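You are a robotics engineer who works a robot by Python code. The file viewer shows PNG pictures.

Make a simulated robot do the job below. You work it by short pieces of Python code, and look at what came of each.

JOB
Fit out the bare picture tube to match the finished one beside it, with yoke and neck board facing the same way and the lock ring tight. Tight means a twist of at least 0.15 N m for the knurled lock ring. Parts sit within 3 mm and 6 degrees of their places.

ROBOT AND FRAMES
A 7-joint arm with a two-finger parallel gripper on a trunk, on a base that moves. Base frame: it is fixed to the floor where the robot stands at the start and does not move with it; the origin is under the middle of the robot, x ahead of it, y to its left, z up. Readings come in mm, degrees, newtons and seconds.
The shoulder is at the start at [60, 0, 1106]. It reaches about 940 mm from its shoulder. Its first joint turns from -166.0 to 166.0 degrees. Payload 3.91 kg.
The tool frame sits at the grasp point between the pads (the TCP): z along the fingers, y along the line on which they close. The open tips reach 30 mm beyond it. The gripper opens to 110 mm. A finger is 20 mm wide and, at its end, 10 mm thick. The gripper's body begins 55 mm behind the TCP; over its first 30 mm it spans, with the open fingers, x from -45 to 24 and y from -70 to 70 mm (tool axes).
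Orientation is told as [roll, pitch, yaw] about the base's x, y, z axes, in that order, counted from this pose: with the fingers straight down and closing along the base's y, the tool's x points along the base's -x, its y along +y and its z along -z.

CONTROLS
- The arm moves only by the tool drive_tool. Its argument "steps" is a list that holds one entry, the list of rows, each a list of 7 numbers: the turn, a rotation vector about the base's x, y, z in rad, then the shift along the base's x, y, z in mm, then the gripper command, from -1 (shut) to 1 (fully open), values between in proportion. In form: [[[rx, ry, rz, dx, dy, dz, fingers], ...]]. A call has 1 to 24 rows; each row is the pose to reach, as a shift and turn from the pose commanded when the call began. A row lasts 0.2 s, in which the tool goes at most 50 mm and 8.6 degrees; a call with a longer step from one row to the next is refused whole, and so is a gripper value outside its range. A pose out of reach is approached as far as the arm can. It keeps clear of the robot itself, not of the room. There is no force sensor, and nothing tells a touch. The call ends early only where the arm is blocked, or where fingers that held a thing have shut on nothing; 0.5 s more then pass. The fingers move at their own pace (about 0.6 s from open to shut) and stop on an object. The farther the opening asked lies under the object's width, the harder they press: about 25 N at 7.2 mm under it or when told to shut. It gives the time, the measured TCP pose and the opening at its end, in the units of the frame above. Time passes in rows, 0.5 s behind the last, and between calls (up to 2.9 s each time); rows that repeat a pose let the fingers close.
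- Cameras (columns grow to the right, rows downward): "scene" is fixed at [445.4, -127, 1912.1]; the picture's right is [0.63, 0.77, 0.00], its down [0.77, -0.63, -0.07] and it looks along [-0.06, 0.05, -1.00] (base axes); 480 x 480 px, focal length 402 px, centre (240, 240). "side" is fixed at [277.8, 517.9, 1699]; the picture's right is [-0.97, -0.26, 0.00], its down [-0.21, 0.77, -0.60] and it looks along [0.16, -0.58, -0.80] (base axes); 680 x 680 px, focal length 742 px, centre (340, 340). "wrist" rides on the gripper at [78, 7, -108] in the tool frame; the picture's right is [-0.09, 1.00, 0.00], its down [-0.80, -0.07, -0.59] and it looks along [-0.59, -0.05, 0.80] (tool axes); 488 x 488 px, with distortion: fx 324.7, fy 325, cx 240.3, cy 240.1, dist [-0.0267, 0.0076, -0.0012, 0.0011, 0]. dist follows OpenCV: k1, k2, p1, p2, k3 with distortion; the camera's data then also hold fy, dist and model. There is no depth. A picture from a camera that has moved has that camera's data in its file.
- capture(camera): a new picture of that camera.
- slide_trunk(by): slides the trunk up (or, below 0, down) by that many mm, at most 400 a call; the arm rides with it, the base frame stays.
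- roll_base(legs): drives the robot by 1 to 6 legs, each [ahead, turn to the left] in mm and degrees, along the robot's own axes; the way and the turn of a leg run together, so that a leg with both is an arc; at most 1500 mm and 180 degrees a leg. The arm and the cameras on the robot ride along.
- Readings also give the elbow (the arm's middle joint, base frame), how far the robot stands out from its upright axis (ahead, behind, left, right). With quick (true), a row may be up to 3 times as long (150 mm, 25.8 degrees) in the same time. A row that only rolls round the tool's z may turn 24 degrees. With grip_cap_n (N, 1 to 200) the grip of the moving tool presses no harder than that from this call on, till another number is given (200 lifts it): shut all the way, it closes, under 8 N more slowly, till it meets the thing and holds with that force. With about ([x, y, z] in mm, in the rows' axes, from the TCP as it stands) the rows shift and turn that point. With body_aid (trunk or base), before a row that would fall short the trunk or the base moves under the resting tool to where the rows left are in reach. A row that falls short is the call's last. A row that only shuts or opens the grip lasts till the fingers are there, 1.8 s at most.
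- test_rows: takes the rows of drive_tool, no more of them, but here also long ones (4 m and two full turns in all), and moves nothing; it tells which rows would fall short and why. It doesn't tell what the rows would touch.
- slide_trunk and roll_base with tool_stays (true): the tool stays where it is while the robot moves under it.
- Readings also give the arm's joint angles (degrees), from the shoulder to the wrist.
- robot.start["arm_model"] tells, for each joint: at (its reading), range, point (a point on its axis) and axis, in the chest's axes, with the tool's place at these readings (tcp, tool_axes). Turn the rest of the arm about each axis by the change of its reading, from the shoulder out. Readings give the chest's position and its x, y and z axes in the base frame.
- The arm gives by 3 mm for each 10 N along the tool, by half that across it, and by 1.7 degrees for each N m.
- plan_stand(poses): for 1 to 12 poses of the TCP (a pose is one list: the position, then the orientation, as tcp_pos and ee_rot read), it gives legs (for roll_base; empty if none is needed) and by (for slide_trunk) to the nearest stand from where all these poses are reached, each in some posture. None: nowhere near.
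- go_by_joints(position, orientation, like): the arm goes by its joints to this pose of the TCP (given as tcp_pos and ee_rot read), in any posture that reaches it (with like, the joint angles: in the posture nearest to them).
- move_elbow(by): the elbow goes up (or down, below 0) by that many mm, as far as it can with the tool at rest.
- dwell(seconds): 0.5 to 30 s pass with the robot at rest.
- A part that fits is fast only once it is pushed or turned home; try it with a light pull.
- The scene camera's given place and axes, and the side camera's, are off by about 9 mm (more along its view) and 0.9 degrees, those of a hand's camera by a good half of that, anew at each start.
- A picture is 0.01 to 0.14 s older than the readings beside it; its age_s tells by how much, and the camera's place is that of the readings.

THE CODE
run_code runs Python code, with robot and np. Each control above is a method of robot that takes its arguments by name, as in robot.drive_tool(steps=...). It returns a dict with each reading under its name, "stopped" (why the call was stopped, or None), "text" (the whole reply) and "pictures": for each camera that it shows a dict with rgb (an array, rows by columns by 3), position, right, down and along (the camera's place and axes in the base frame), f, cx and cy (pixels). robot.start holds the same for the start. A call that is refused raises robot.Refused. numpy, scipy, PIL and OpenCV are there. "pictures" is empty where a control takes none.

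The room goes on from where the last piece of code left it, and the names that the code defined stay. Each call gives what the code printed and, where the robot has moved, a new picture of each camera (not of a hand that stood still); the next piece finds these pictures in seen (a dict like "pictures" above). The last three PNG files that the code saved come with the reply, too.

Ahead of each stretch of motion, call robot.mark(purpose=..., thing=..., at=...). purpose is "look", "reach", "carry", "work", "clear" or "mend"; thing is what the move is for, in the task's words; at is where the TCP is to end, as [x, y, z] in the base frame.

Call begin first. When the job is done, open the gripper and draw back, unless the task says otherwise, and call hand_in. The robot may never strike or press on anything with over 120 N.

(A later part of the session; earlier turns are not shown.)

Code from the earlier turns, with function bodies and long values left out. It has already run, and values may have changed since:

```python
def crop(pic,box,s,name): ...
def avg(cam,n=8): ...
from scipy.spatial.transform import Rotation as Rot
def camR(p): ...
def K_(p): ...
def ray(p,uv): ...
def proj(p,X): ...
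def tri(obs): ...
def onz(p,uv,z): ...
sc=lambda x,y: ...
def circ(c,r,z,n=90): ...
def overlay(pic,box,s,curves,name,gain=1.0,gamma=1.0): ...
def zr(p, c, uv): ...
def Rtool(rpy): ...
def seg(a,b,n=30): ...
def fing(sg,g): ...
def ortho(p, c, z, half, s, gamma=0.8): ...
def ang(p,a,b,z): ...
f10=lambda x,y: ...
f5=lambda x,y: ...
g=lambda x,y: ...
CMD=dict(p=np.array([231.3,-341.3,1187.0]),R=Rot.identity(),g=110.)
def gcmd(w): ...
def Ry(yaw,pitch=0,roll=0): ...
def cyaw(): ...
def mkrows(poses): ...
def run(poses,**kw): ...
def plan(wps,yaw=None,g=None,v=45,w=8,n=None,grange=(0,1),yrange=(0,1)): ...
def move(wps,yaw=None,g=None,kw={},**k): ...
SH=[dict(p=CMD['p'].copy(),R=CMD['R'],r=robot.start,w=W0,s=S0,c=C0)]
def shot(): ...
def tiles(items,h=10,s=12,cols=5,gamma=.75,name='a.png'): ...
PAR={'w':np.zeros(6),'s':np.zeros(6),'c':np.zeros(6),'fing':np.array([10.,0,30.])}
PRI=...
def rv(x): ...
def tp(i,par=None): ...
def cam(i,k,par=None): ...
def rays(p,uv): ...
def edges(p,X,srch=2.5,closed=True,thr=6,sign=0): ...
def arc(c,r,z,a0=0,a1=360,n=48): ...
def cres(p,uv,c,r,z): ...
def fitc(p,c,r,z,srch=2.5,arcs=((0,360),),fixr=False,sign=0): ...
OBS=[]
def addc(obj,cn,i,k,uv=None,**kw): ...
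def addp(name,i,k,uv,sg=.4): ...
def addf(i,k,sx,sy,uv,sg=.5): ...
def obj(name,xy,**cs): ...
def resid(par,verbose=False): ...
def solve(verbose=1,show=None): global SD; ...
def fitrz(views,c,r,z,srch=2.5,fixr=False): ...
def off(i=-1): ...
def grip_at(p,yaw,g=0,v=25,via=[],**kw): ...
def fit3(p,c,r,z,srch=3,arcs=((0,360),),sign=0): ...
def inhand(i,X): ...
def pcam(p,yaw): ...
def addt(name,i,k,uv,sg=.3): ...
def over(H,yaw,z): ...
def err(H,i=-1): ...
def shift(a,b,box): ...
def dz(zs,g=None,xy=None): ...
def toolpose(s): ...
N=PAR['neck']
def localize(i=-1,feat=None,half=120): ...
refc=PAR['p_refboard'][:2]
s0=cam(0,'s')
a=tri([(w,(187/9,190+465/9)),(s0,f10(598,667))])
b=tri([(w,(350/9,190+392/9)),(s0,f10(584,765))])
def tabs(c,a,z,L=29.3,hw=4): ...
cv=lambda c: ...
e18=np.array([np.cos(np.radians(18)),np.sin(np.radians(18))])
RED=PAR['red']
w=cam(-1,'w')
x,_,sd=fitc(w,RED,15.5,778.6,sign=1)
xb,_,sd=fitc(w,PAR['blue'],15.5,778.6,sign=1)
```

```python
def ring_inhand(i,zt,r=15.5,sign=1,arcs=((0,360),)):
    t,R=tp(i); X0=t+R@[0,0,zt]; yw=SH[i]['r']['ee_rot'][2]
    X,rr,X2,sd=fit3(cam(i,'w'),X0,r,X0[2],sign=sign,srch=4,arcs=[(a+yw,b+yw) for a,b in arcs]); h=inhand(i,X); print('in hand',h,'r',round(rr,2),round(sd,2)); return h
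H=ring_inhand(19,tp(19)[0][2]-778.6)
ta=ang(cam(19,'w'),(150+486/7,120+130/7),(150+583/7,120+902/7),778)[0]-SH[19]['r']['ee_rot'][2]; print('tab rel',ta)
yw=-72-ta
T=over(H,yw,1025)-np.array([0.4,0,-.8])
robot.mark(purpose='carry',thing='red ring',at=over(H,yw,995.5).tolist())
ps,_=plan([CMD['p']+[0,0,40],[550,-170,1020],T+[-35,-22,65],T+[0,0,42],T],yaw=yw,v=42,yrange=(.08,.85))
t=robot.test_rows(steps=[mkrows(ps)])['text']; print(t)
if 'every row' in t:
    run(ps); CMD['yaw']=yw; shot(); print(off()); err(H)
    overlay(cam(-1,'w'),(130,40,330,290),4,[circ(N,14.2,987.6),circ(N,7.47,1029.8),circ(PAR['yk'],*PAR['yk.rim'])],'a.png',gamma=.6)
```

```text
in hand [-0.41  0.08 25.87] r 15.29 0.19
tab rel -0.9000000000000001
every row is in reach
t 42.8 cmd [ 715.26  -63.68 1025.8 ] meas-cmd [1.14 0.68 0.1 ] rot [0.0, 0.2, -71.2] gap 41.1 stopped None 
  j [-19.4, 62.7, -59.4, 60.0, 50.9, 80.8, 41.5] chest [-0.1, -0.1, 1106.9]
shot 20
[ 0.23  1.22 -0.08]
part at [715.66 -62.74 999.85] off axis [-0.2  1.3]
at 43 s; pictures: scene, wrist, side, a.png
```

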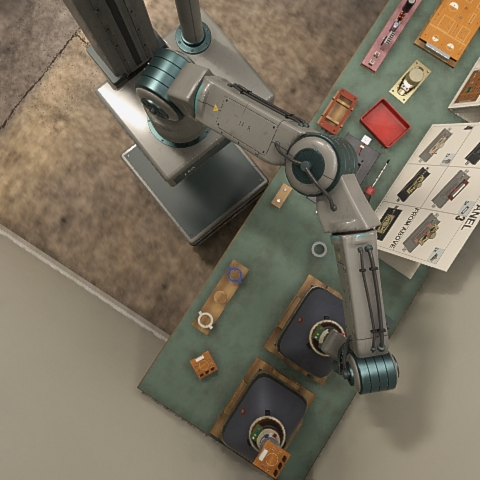

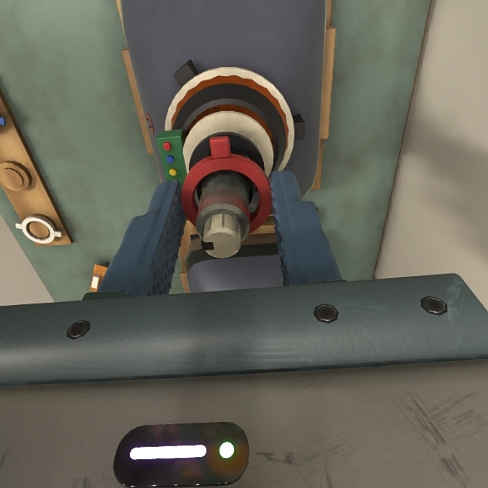

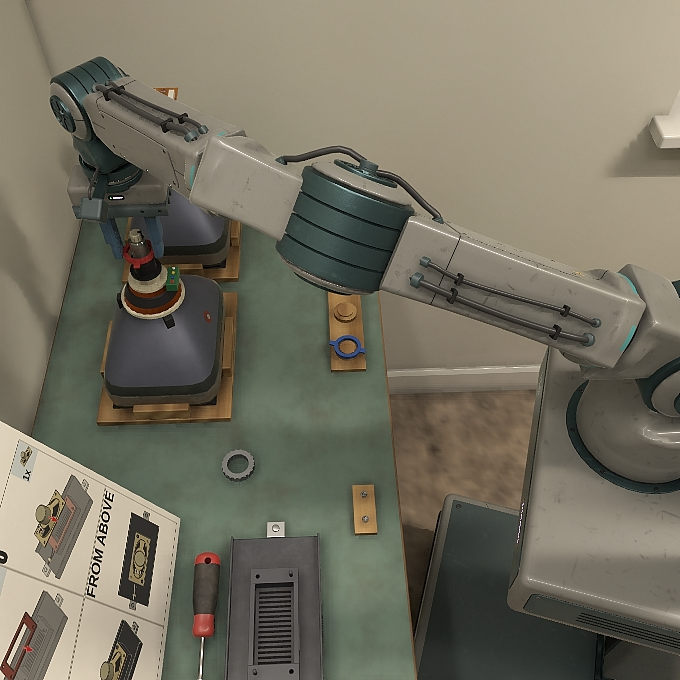

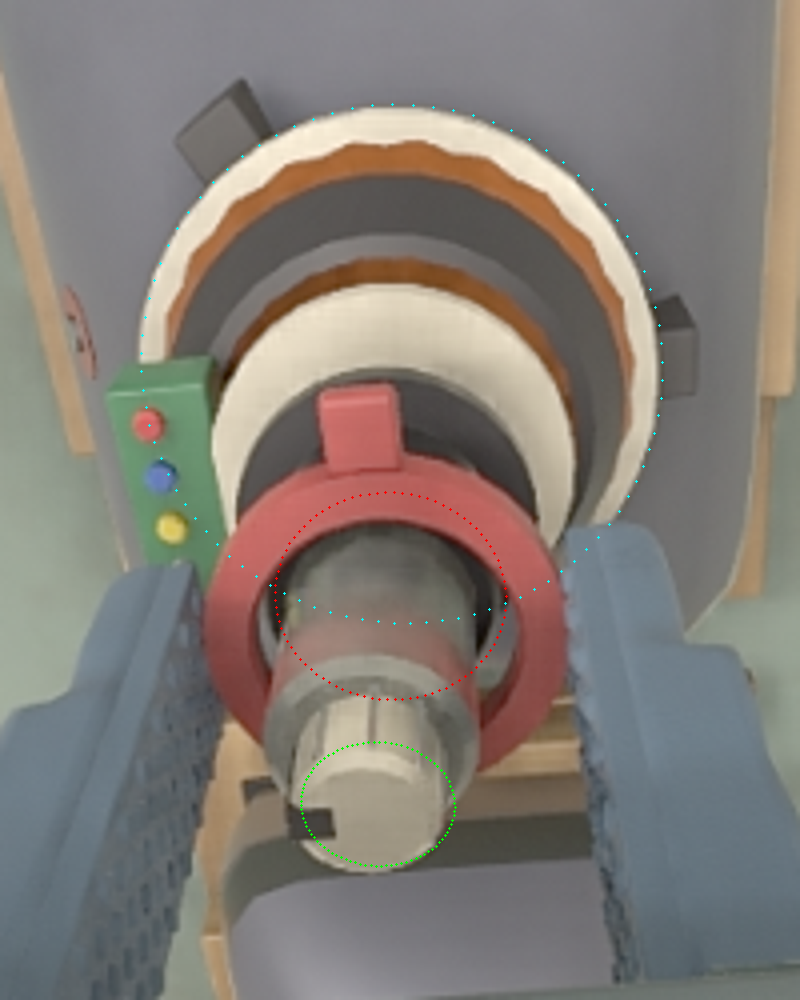

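```python
addc('yk','rim',20,'w',arcs=[(0,185)],srch=3,sign=-1); addc('yk','disc',20,'w',arcs=[(10,170)],srch=3,sign=-1)
addc('neck','top',20,'w',(130+371/4,40+811/4),arcs=[(-130,-10)],sign=-1,srch=1.5)
addp('key',20,'w',(130+333/4,40+823/4),.4); addp('er',20,'w',(130+147/4,40+426/4),.4)
for k in [k for k in PAR if k.startswith('shot') and not any(o[1]==int(k[4:]) for o in OBS)]: PAR.pop(k); PRI.pop(k)
solve(show=['w','neck','yk','key','shot20','red','white','blue','lock']); N=PAR['neck']
H=ring_inhand(20,tp(19)[0][2]-PAR['red.bore'][1],arcs=[(70,290)],sign=0); err(H); err(H+[0,0,5])
overlay(cam(-1,'s'),(100,210,180,300),10,[circ(N,21,tp(-1)[0][2]-H[2]),circ(N,14.2,987.6)],'b.png',gamma=.6)
```

```text
yk rim 20 w [715.09 -64.7   43.87] 23 0.22
yk disc 20 w [714.97 -63.54  26.42] 21 0.18
neck top 20 w [714.78 -64.79   7.79] 16 0.12
('c', 0, 'c', 'yoke') bore [-0.43  0.11]
('c', 0, 'c', 'red') bore [-0.46  0.22]
('c', 0, 'w', 'red') bore [0.33 0.15]
('c', 0, 'c', 'blue') bore [-0.41  0.26]
('c', 10, 'w', 'neck') top [-0.32  0.14]
('c', 5, 'w', 'neck') top [0.22 0.52]
('c', 20, 'w', 'yk') disc [0.06 0.42]
cost 94.70201829697636
w [-5.13  5.73  2.36 -0.15 -0.17  0.69] +- [0.37 0.2  0.67 0.06 0.08 0.06]
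lock [548.4   88.48] +- [0.4  0.34]
lock.bore [ 15.12 768.98] +- [0.1  0.83]
white [ 498.51 -287.46] +- [0.58 0.41]
red [ 475.07 -216.19] +- [0.51 0.37]
blue [ 452.01 -144.77] +- [0.47 0.35]
white.bore [ 15.48 779.07] +- [0.17 0.87]
red.bore [ 15.49 779.05] +- [0.16 0.87]
blue.bore [ 15.48 779.07] +- [0.16 0.88]
neck [715.08 -64.15] +- [0.29 0.2 ]
neck.top [   7.55 1030.77] +- [0.12 0.66]
yk [715.31 -64.1 ] +- [0.29 0.21]
yk.rim [ 43.97 912.96] +- [0.17 0.83]
yk.disc [ 27.07 947.05] +- [0.15 0.8 ]
key [ 712.08  -65.26 1031.96] +- [0.3  0.19 0.67]
shot20 [ 0.31  0.19  0.04  0.02  0.01 -0.02] +- [0.26 0.3  0.32 0.07 0.06 0.07]
in hand [ 0.54  0.15 25.42] r 14.51 0.19
part at [ 715.73  -61.62 1000.34] off axis [0.64 2.53]
part at [715.72 -61.6  995.34] off axis [0.64 2.55]
at 43 s; pictures: b.png
```

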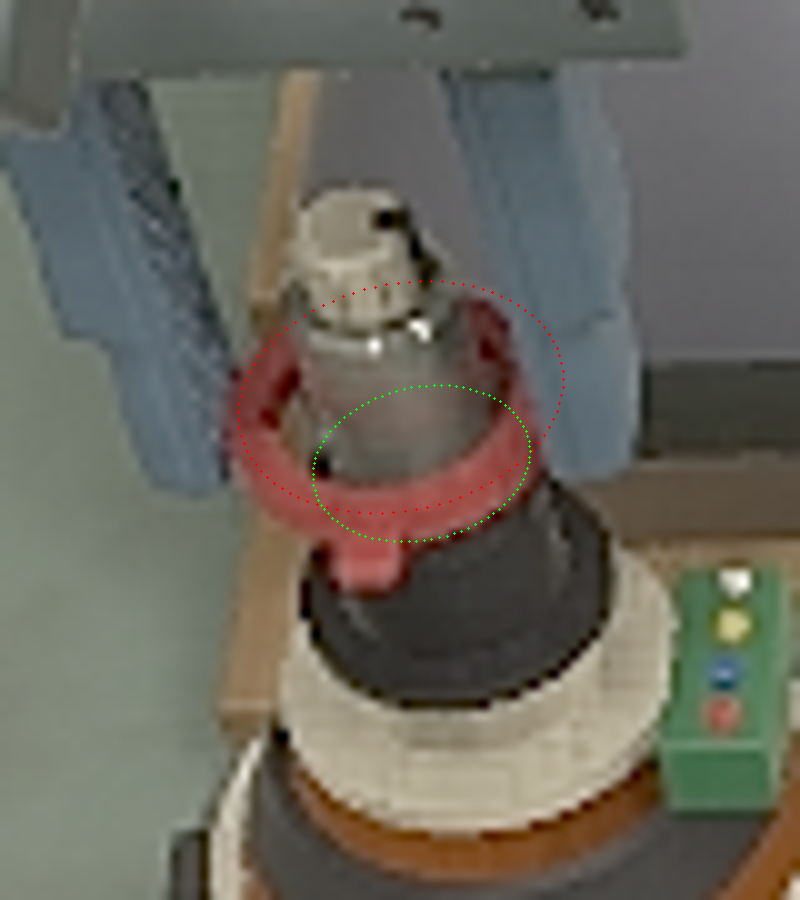

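```python
tiles([(SH[19]['w'],(219.5,150)),(SH[20]['w'],(219.5,150))],h=24,s=9,cols=2)
H=ring_inhand(19,tp(19)[0][2]-PAR['red.bore'][1]); e=err(H)
xy=CMD['p'][:2]-e
run(dz([1024,1021,1017,1013],xy=xy)); shot(); localize(half=70); err(H)
print(shift(SH[20]['w'],SH[-1]['w'],(211,138,229,160)))
```

```text
in hand [-0.14  0.13 25.42] r 15.28 0.2
part at [ 715.93  -62.27 1000.34] off axis [0.85 1.88]
t 43.9 cmd [ 714.41  -65.57 1013.  ] meas-cmd [-0.51  1.17  0.4 ] rot [0.0, 0.2, -71.2] gap 41.1 stopped None 
  j [-19.4, 63.2, -58.8, 61.2, 51.2, 79.3, 40.8] chest [0.0, -0.2, 1106.9]
shot 21
yk rim [-0.59  0.38 -0.4 ] 18 0.22
yk disc [-0.73  1.1  -0.72] 18 0.11
corr [ 0.48 -0.1   0.66  0.01 -0.   -0.  ] off [0.12 0.95 0.97]
part at [714.69 -64.61 988.55] off axis [-0.4  -0.45]
(array([0.25, 0.35], dtype=float32), 0.891)
at 44 s; pictures: scene, wrist, side, a.png
```

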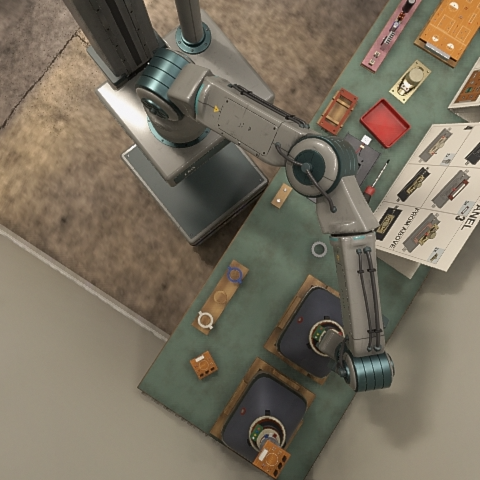

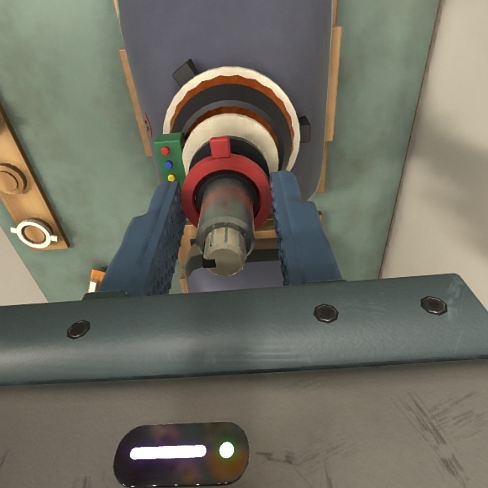

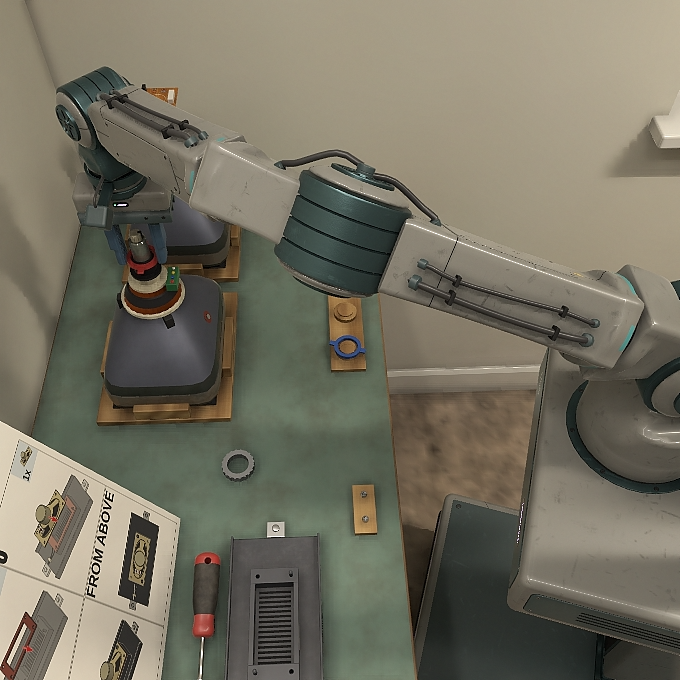

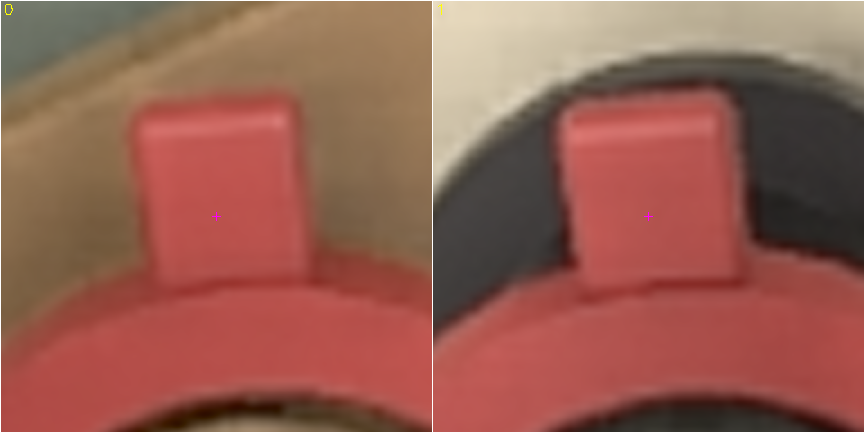

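```python
run(dz([1008,1001,996,993],xy=CMD['p'][:2]+[.2,.2])); shot(); print(off()); err(H)
overlay(cam(-1,'s'),(105,220,185,310),10,[circ(N,21,969.5),circ(N,21,960),tabs(N,108,969)],'b.png',gamma=.6)
crop(SH[-1]['w'],(150,110,310,260),6,'a.png')
```

```text
t 44.9 cmd [714.61 -65.37 993.  ] meas-cmd [0.39 1.47 2.8 ] rot [0.1, 0.2, -71.2] gap 40.9 stopped None 
  j [-19.8, 64.8, -59.4, 62.1, 52.9, 78.1, 39.9] chest [-0.6, -0.0, 1106.7]
shot 22
[-0.6   0.82  3.37]
part at [714.21 -64.61 970.95] off axis [-0.88 -0.45]
at 45 s; pictures: scene, wrist, side, b.png, a.png
```

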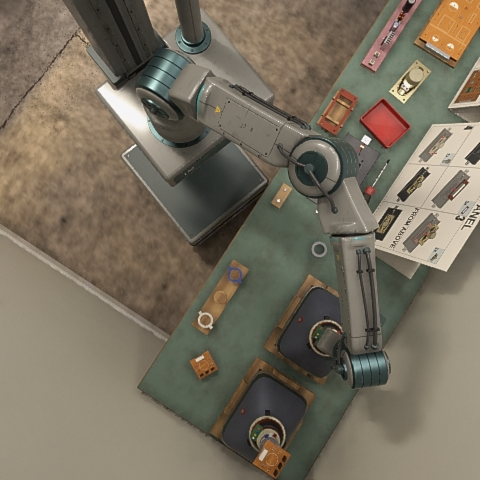

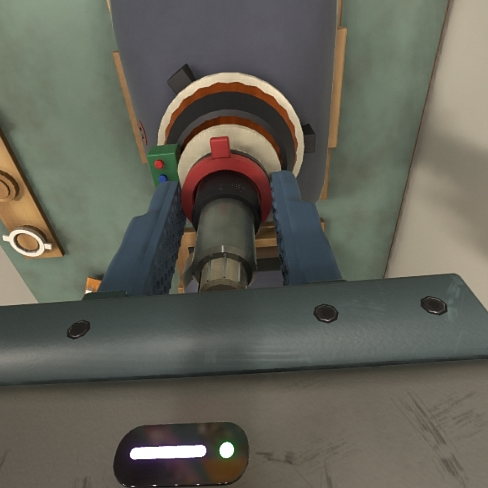

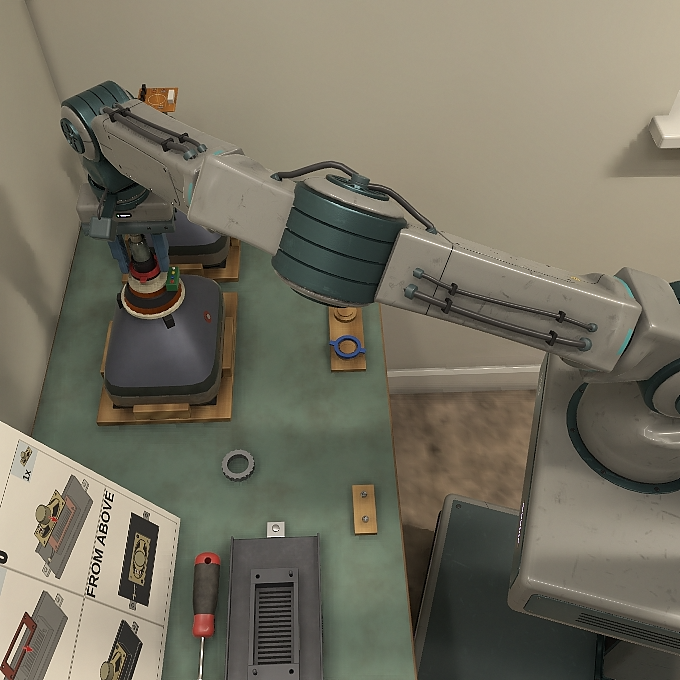

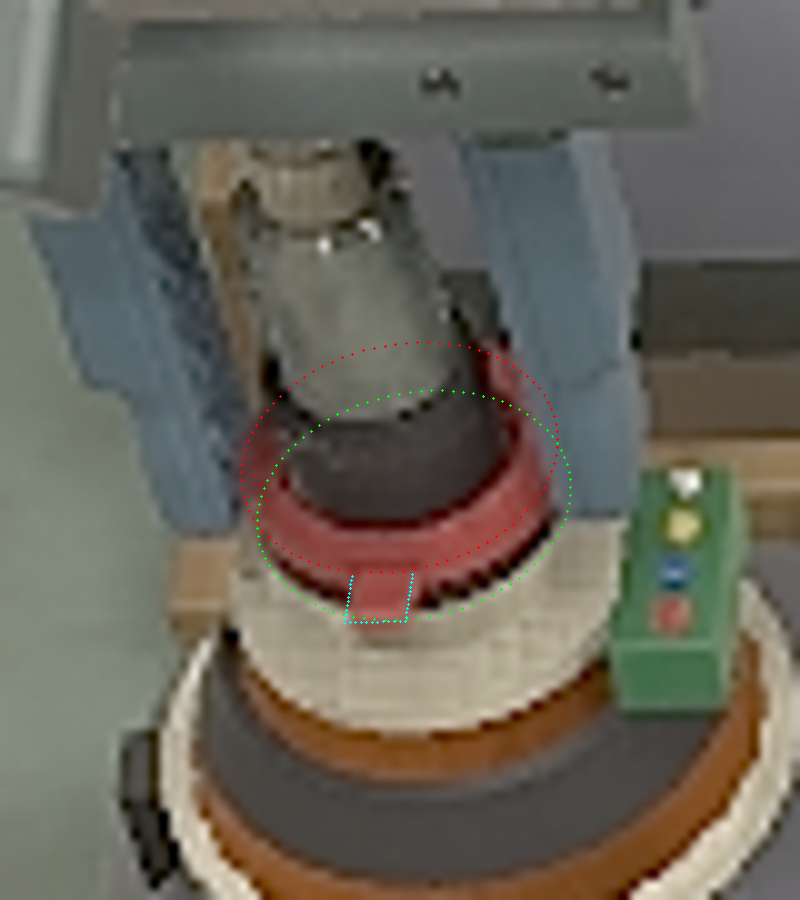

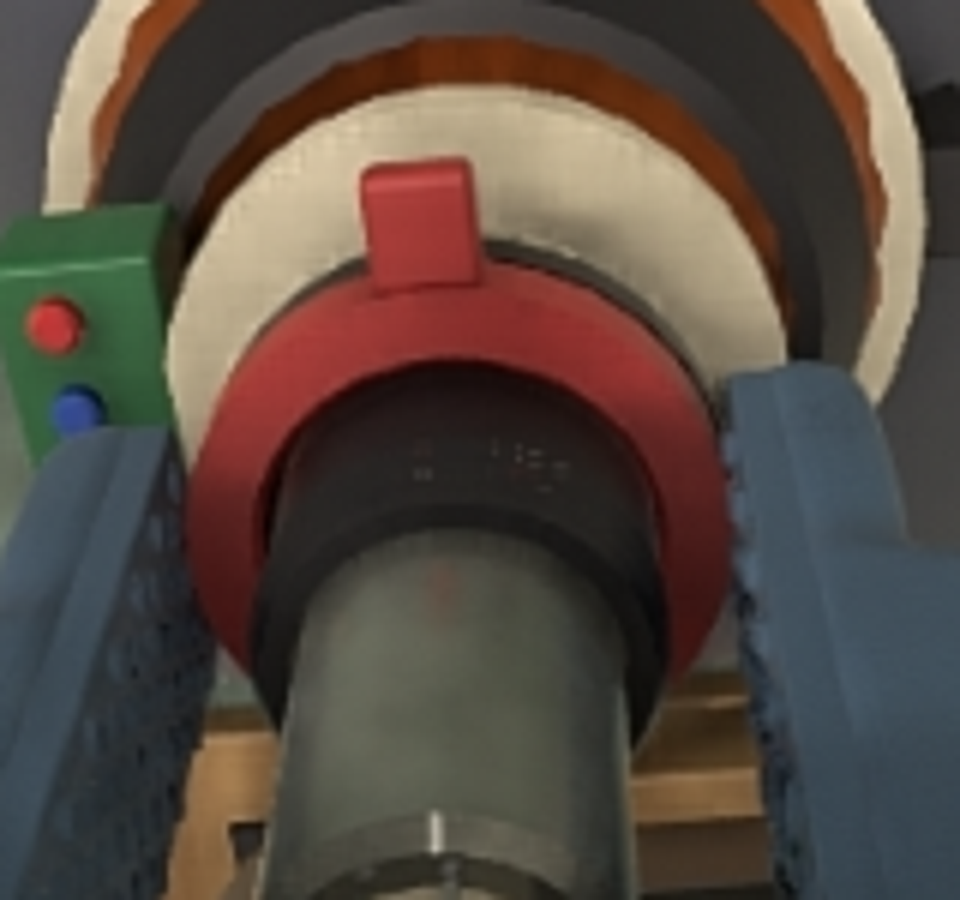

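```python
def leave_to(thing,nxt,pre,yaw,g,at,gopen=60,via=None):
    robot.mark(purpose='clear',thing=thing,at=[*CMD['p'][:2].tolist(),1075])
    run(dz([CMD['p'][2]+1.5],g=gopen))
    robot.mark(purpose='reach',thing=nxt,at=[float(a) for a in at])
    pre=np.array(pre,float); a=np.r_[CMD['p'][:2],1068]; d=pre-a; d[2]=0; u=d/np.linalg.norm(d)
    move([a,a+u*40+[0,0,18],a+d*.72+[0,0,-60],pre+[0,0,55]-u*5,pre],yaw=yaw,g=g,yrange=(.07,.85)); shot(); print(off())
WH=PAR['white']
leave_to('red ring','white ring',np.r_[WH,845],-1,60,np.r_[WH,804])
w=cam(-1,'w'); zt=PAR['white.bore'][1]
x,_,sd=fitc(w,WH,15.4,zt,sign=1); print(x,sd)
overlay(w,(150,100,310,230),7,[circ(x,15.4,zt),circ(x,21,zt),tabs(x,-1,zt-.5),tabs(x,179,zt-.5)],'a.png',gamma=.8)
overlay(cam(-1,'s'),(105,220,185,310),10,[],'b.png',gamma=.6)
```

```text
t 45.6 cmd [714.61 -65.37 994.5 ] meas-cmd [ 0.19  0.57 -0.3 ] rot [0.1, 0.2, -71.2] gap 60.1 stopped None 
  j [-19.9, 64.8, -59.3, 62.4, 52.9, 77.9, 39.9] chest [-0.2, -0.1, 1106.5]
t 49.1 cmd [ 498.51 -287.46  845.  ] meas-cmd [-0.71  0.56 -0.1 ] rot [0.1, -0.1, -0.9] gap 60.1 stopped None 
  j [5.6, 56.5, -38.7, 100.1, 50.5, 42.5, -70.3] chest [-0.1, -0.2, 1106.6]
shot 23
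[ 0.14  0.5  -0.21]
[ 499.02 -287.42   15.35] 0.2082959851507001
at 49 s; pictures: scene, wrist, side, a.png, b.png
```

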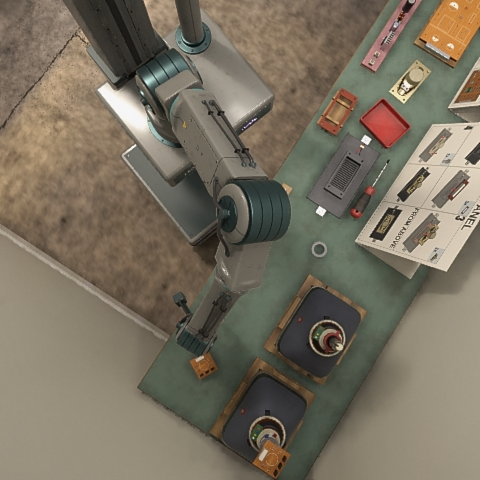

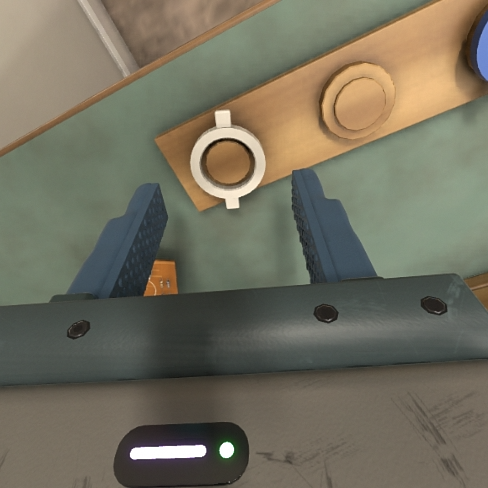

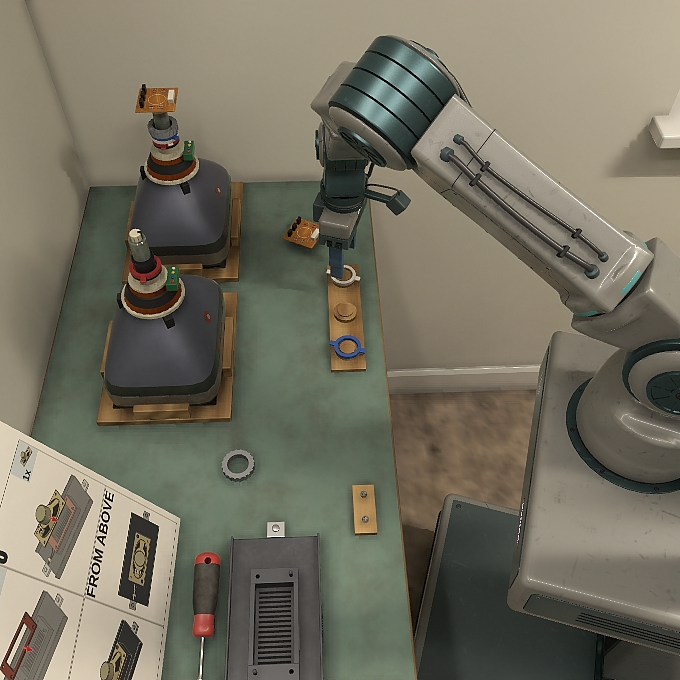

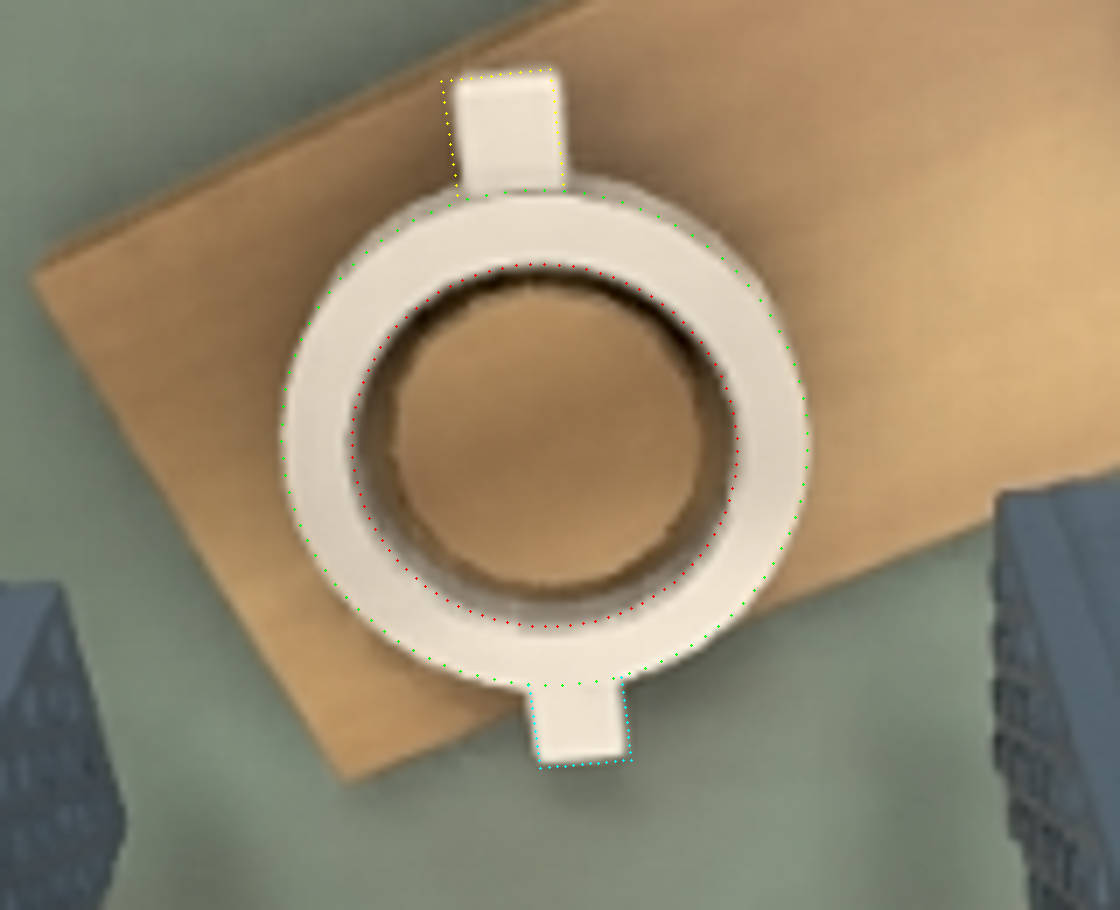

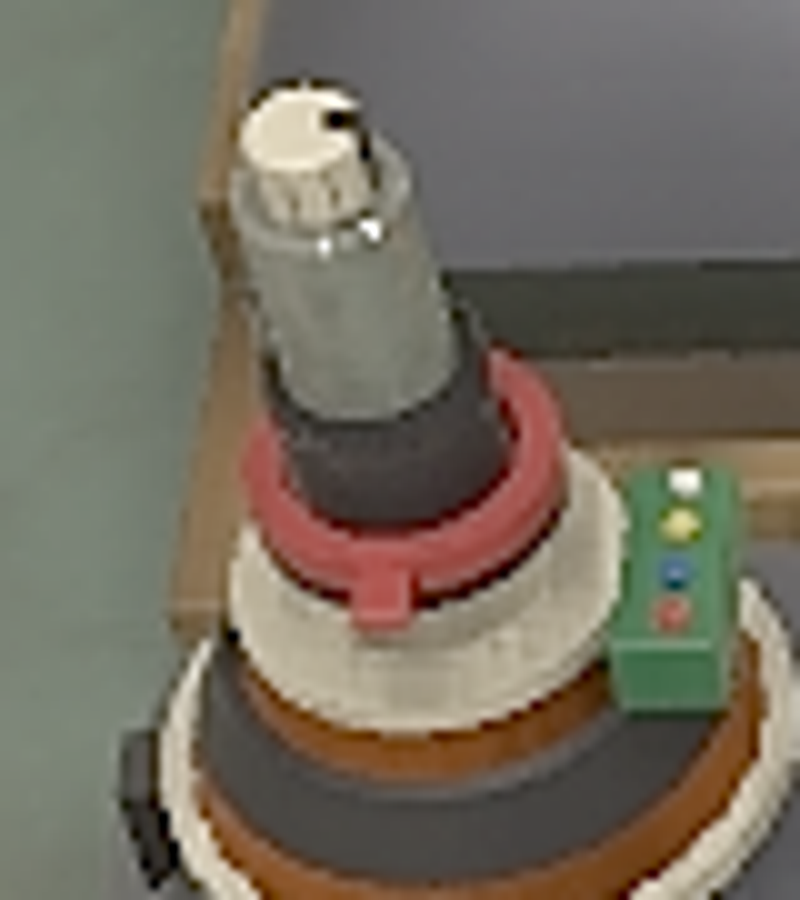

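```python
grip_at(np.r_[x[:2],804.5]-off(),-1.4); shot(); print(off())
H=ring_inhand(-1,tp(-1)[0][2]-zt)
t,R=tp(-1); c=t+R@H
overlay(cam(-1,'w'),(150,120,310,260),7,[circ(c,15.4,zt),circ(c,21,zt),tabs(c,-1.5,zt-.5),tabs(c,178.5,zt-.5)],'a.png',gamma=.8)
```

```text
t 50.8 cmd [ 498.88 -287.92  804.71] meas-cmd [ 0.52  0.22 -1.81] rot [0.2, 0.0, -1.5] gap 40.8 stopped None 
  j [8.1, 60.6, -35.1, 98.5, 52.9, 39.0, -71.4] chest [-0.1, -0.2, 1106.6]
shot 24
[-0.07 -0.16 -1.73]
in hand [-0.13 -0.06 23.91] r 15.25 0.18
at 51 s; pictures: scene, wrist, side, a.png
```

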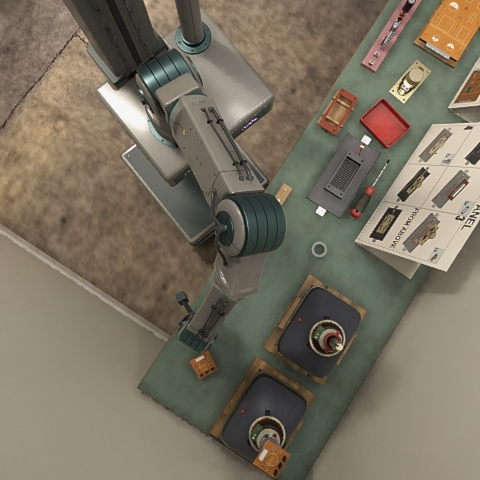

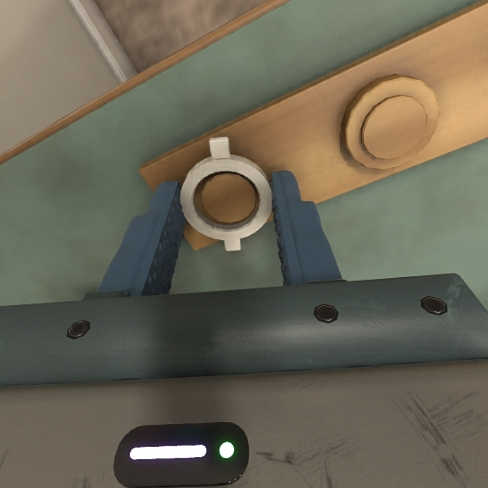

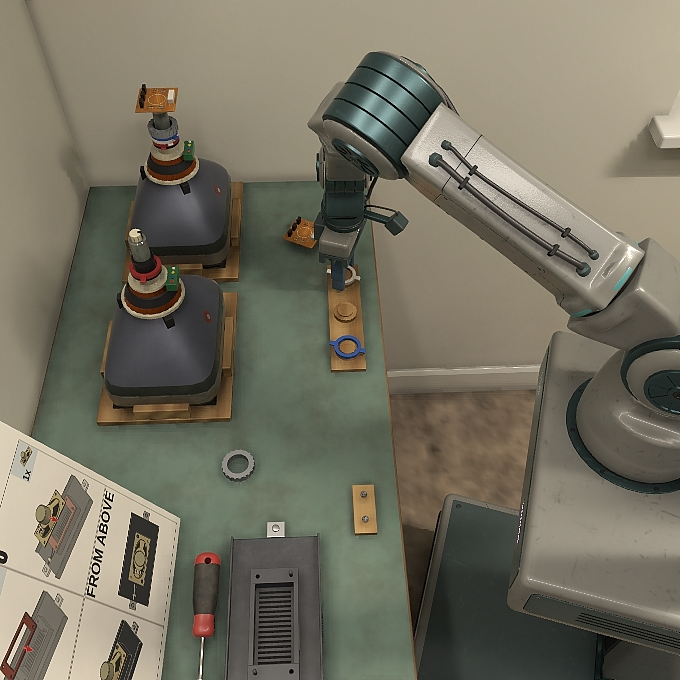

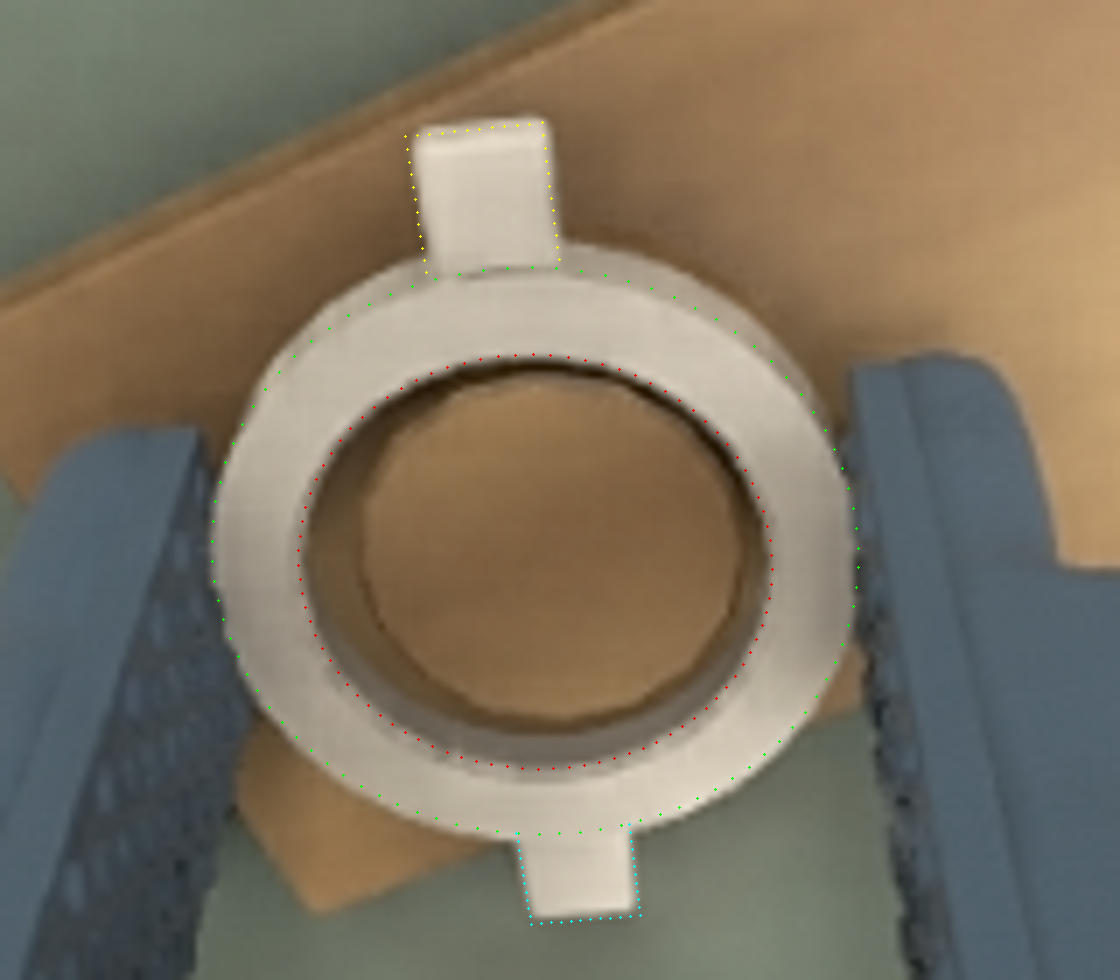

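```python
H=H+[-.3,0,0]
def carry_ring(name,yw,zend):
    T=over(H,yw,999+H[2])-np.array([0.4,1.1,0])
    robot.mark(purpose='carry',thing=name,at=over(H,yw,zend+H[2]).tolist())
    d=T-CMD['p']; d[2]=0; u=d/np.linalg.norm(d)
    move([CMD['p']+[0,0,40],np.r_[(CMD['p']+d*.3)[:2],1020],T-u*42+[0,0,66],T+[0,0,43],T],yaw=yw,v=42,yrange=(.08,.85))
    shot(); localize(half=60)
    overlay(cam(-1,'w'),(130,40,330,290),4,[circ(N,14.2,988),circ(N,*PAR['neck.top']),circ(PAR['yk'],*PAR['yk.rim'])],'a.png',gamma=.6)
    return err(H)
e=carry_ring('white ring',-48,975.5)
```

```text
t 54.5 cmd [ 714.44  -64.89 1022.91] meas-cmd [1.26 0.19 1.29] rot [0.0, -0.1, -47.9] gap 40.8 stopped None 
  j [-18.7, 61.6, -56.9, 60.3, 48.5, 79.5, 18.9] chest [-0.2, -0.7, 1105.1]
shot 25
yk rim [-0.4  -0.39 -0.56] 16 0.17
yk disc [-0.56  0.25 -0.85] 15 0.19
corr [ 0.01  0.64  0.33  0.02 -0.    0.  ] off [0.78 1.23 1.68]
part at [ 715.47  -64.08 1000.68] off axis [0.39 0.07]
at 54 s; pictures: scene, wrist, side, a.png
```

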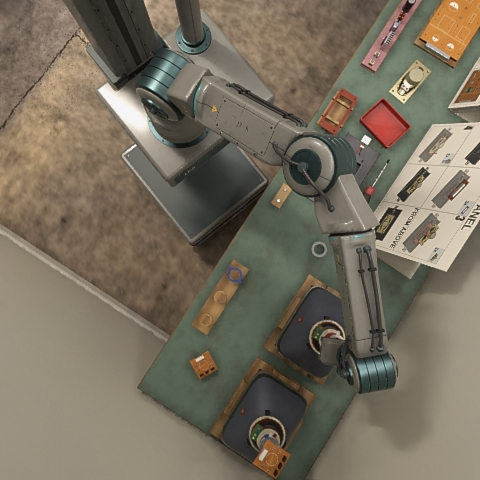

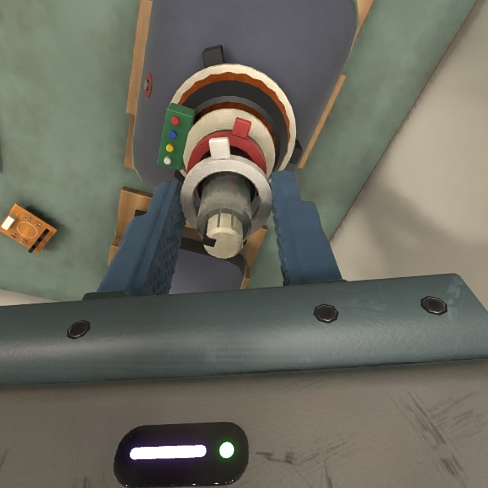

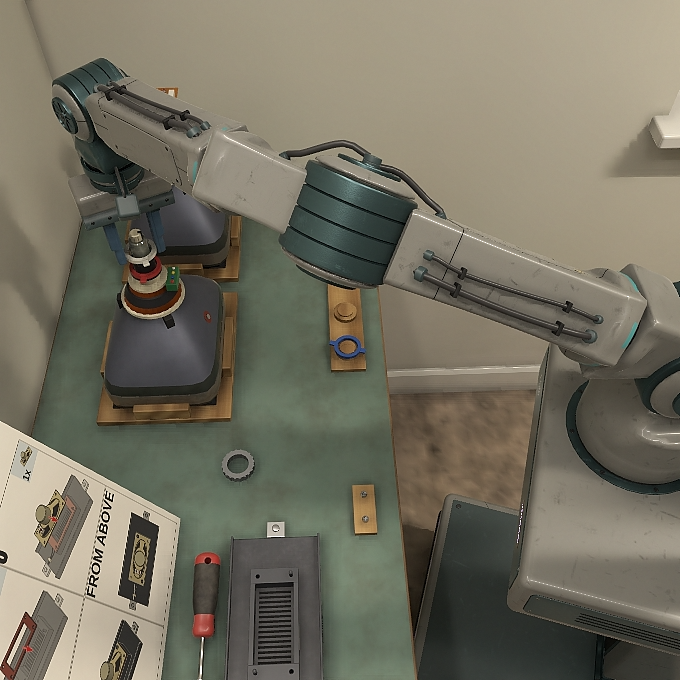

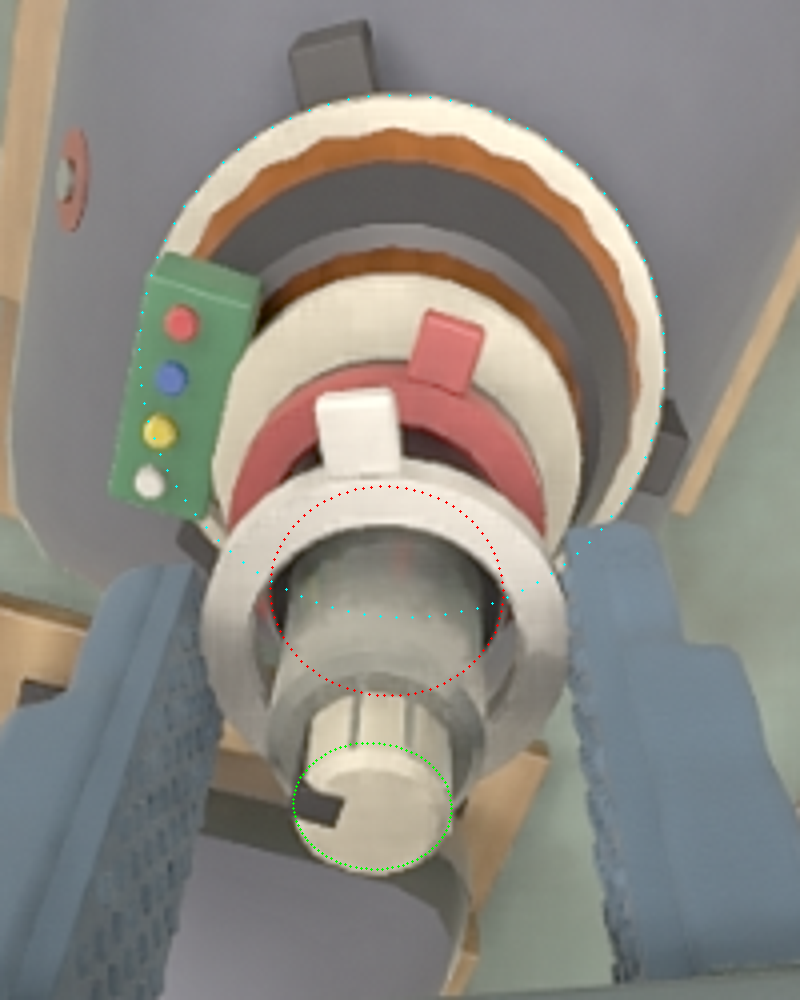

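```python
def lower_ring(e,zend):
    xy=CMD['p'][:2]-e*.7; z=CMD['p'][2]; o0=off()[2]
    run(dz([z-3,z-8,z-13.5],xy=xy)); shot(); err(H)
    sh=shift(SH[-2]['w'],SH[-1]['w'],(211,138,229,172)); print(sh)
    if off()[2]-o0<1.8 and np.abs(sh[0]).max()<1.5:
        zf=zend+H[2]-2; run(dz(np.interp([.45,.8,1],[0,1],[CMD['p'][2],zf]))); shot(); print(off()); err(H)
    overlay(cam(-1,'s'),(105,220,185,310),10,[],'b.png',gamma=.6)
    crop(SH[-1]['w'],(150,110,310,260),6,'a.png')
lower_ring(e,975.7)
```

```text
t 55.4 cmd [ 714.17  -64.94 1009.41] meas-cmd [-0.07  0.64 -0.41] rot [0.0, 0.0, -47.9] gap 40.8 stopped None 
  j [-18.8, 62.3, -56.2, 61.3, 48.8, 77.9, 18.5] chest [-0.0, -0.7, 1105.1]
shot 26
part at [714.32 -64.85 985.64] off axis [-0.76 -0.7 ]
(array([ 0.03, -0.01], dtype=float32), 0.989)
t 56.2 cmd [714.17 -64.94 997.61] meas-cmd [1.73 0.24 3.39] rot [0.1, -0.2, -47.9] gap 40.8 stopped None 
  j [-18.8, 62.7, -55.8, 61.8, 49.0, 76.8, 18.2] chest [-0.7, -0.6, 1105.3]
shot 27
[0.48 0.05 4.07]
part at [715.03 -65.29 977.78] off axis [-0.06 -1.14]
at 56 s; pictures: scene, wrist, side, b.png, a.png
```

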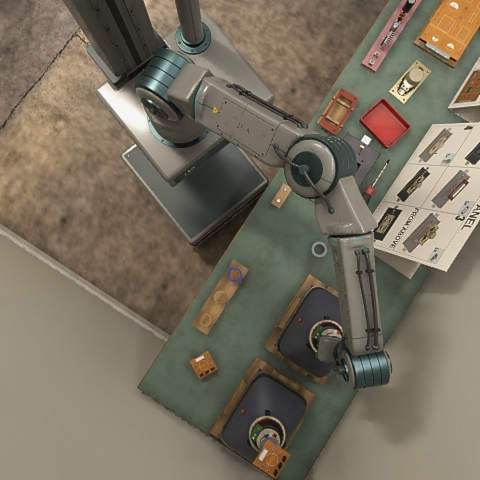

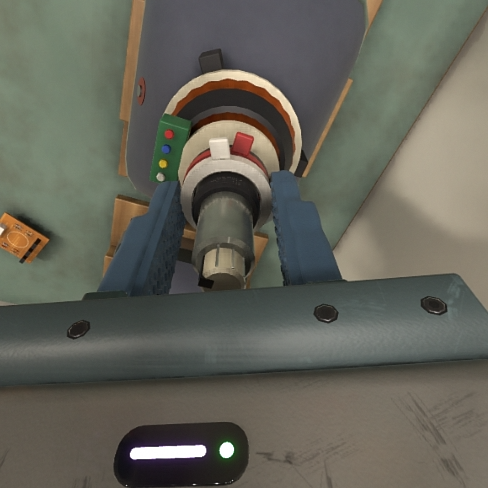

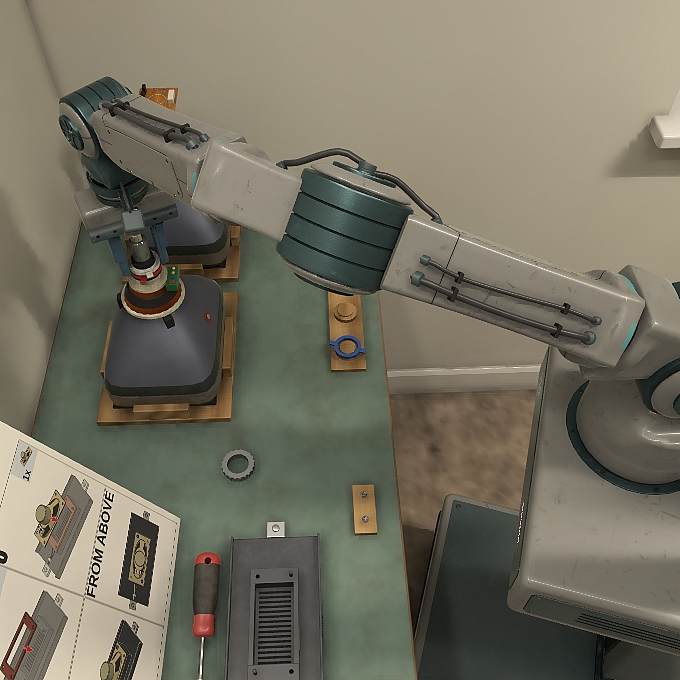

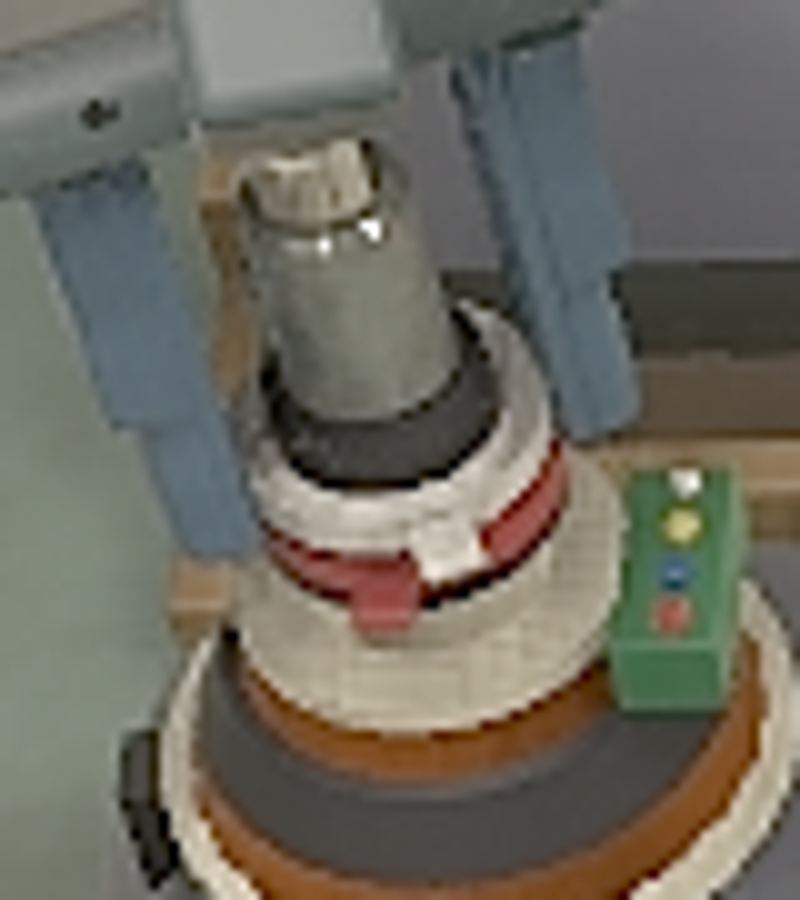

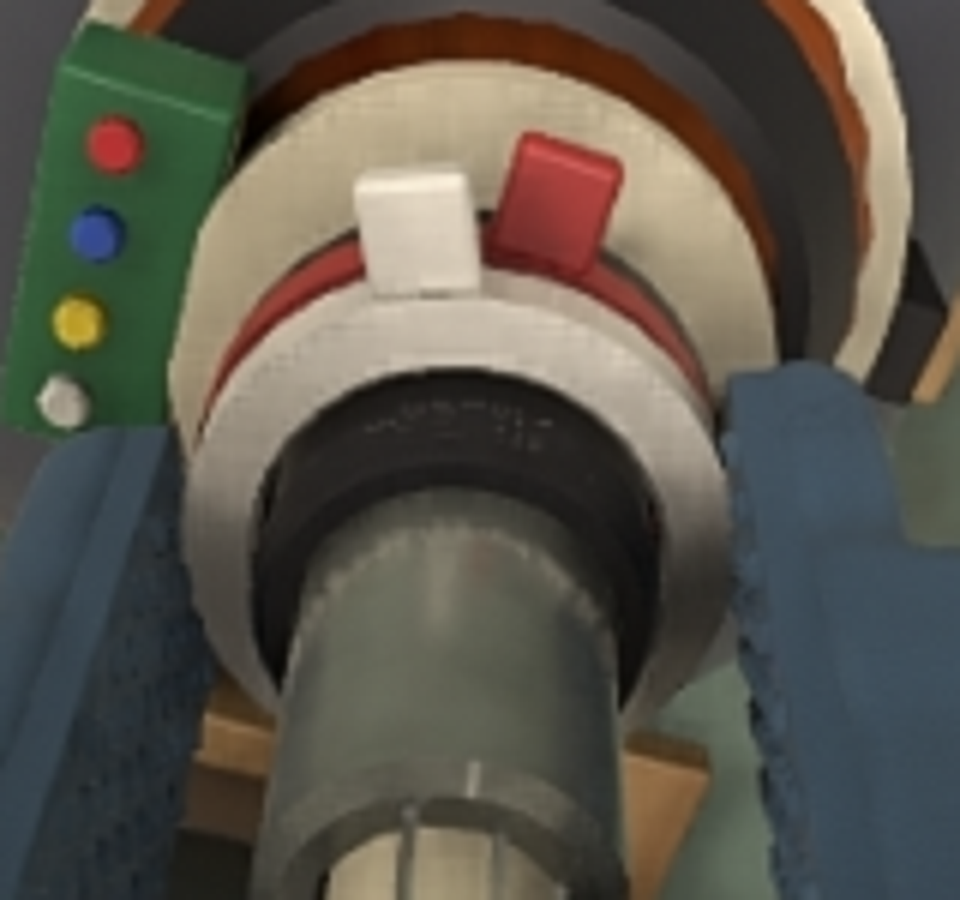

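```python
def leave_to(thing,nxt,pre,yaw,g,at,gopen=60,up=1.5):
    robot.mark(purpose='clear',thing=thing,at=[*CMD['p'][:2].tolist(),1075])
    run(dz([CMD['p'][2]+up],g=gopen))
    robot.mark(purpose='reach',thing=nxt,at=[float(a) for a in at])
    pre=np.array(pre,float); a=np.r_[CMD['p'][:2],1068]; d=pre-a; d[2]=0; u=d/np.linalg.norm(d)
    move([a,a+u*40+[0,0,18],a+d*.72+[0,0,-60],pre+[0,0,55]-u*5,pre],yaw=yaw,g=g,yrange=(.07,.85)); shot(); print(off())
BL=PAR['blue']
leave_to('white ring','blue ring',np.r_[BL,845],-1.5,60,np.r_[BL,805],up=3.5)
w=cam(-1,'w')
x,_,sd=fitc(w,BL,15.4,zt,sign=1); print(x,sd)
x2,_,sd=fitc(w,BL,21,zt,arcs=[(20,100),(260,340)]); print(x2,sd)
overlay(w,(150,100,310,230),7,[circ(x,15.4,zt),circ(x,21,zt),tabs(x,-1.5,zt-.5),tabs(x,178.5,zt-.5)],'a.png',gamma=.8)
overlay(cam(-1,'s'),(105,220,185,310),10,[],'b.png',gamma=.6)
```

```text
t 56.8 cmd [ 714.17  -64.94 1001.11] meas-cmd [-1.07  0.34 -0.81] rot [0.2, -0.2, -47.9] gap 60.0 stopped None 
  j [-19.0, 62.4, -55.7, 62.7, 48.9, 76.4, 17.9] chest [-0.3, -0.6, 1105.0]
t 60.1 cmd [ 452.01 -144.77  845.  ] meas-cmd [-0.21 -2.13 -1.  ] rot [0.1, 0.0, -1.3] gap 60.0 stopped None 
  j [-8.6, 46.8, -34.8, 121.8, 57.2, 29.7, -69.0] chest [-0.3, 0.9, 1105.2]
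shot 28
[ 0.07 -1.47 -0.45]
[ 452.54 -145.53   15.52] 0.26273847099242187
[ 453.11 -145.59   21.04] 0.111747099279515
at 60 s; pictures: scene, wrist, side, a.png, b.png
```

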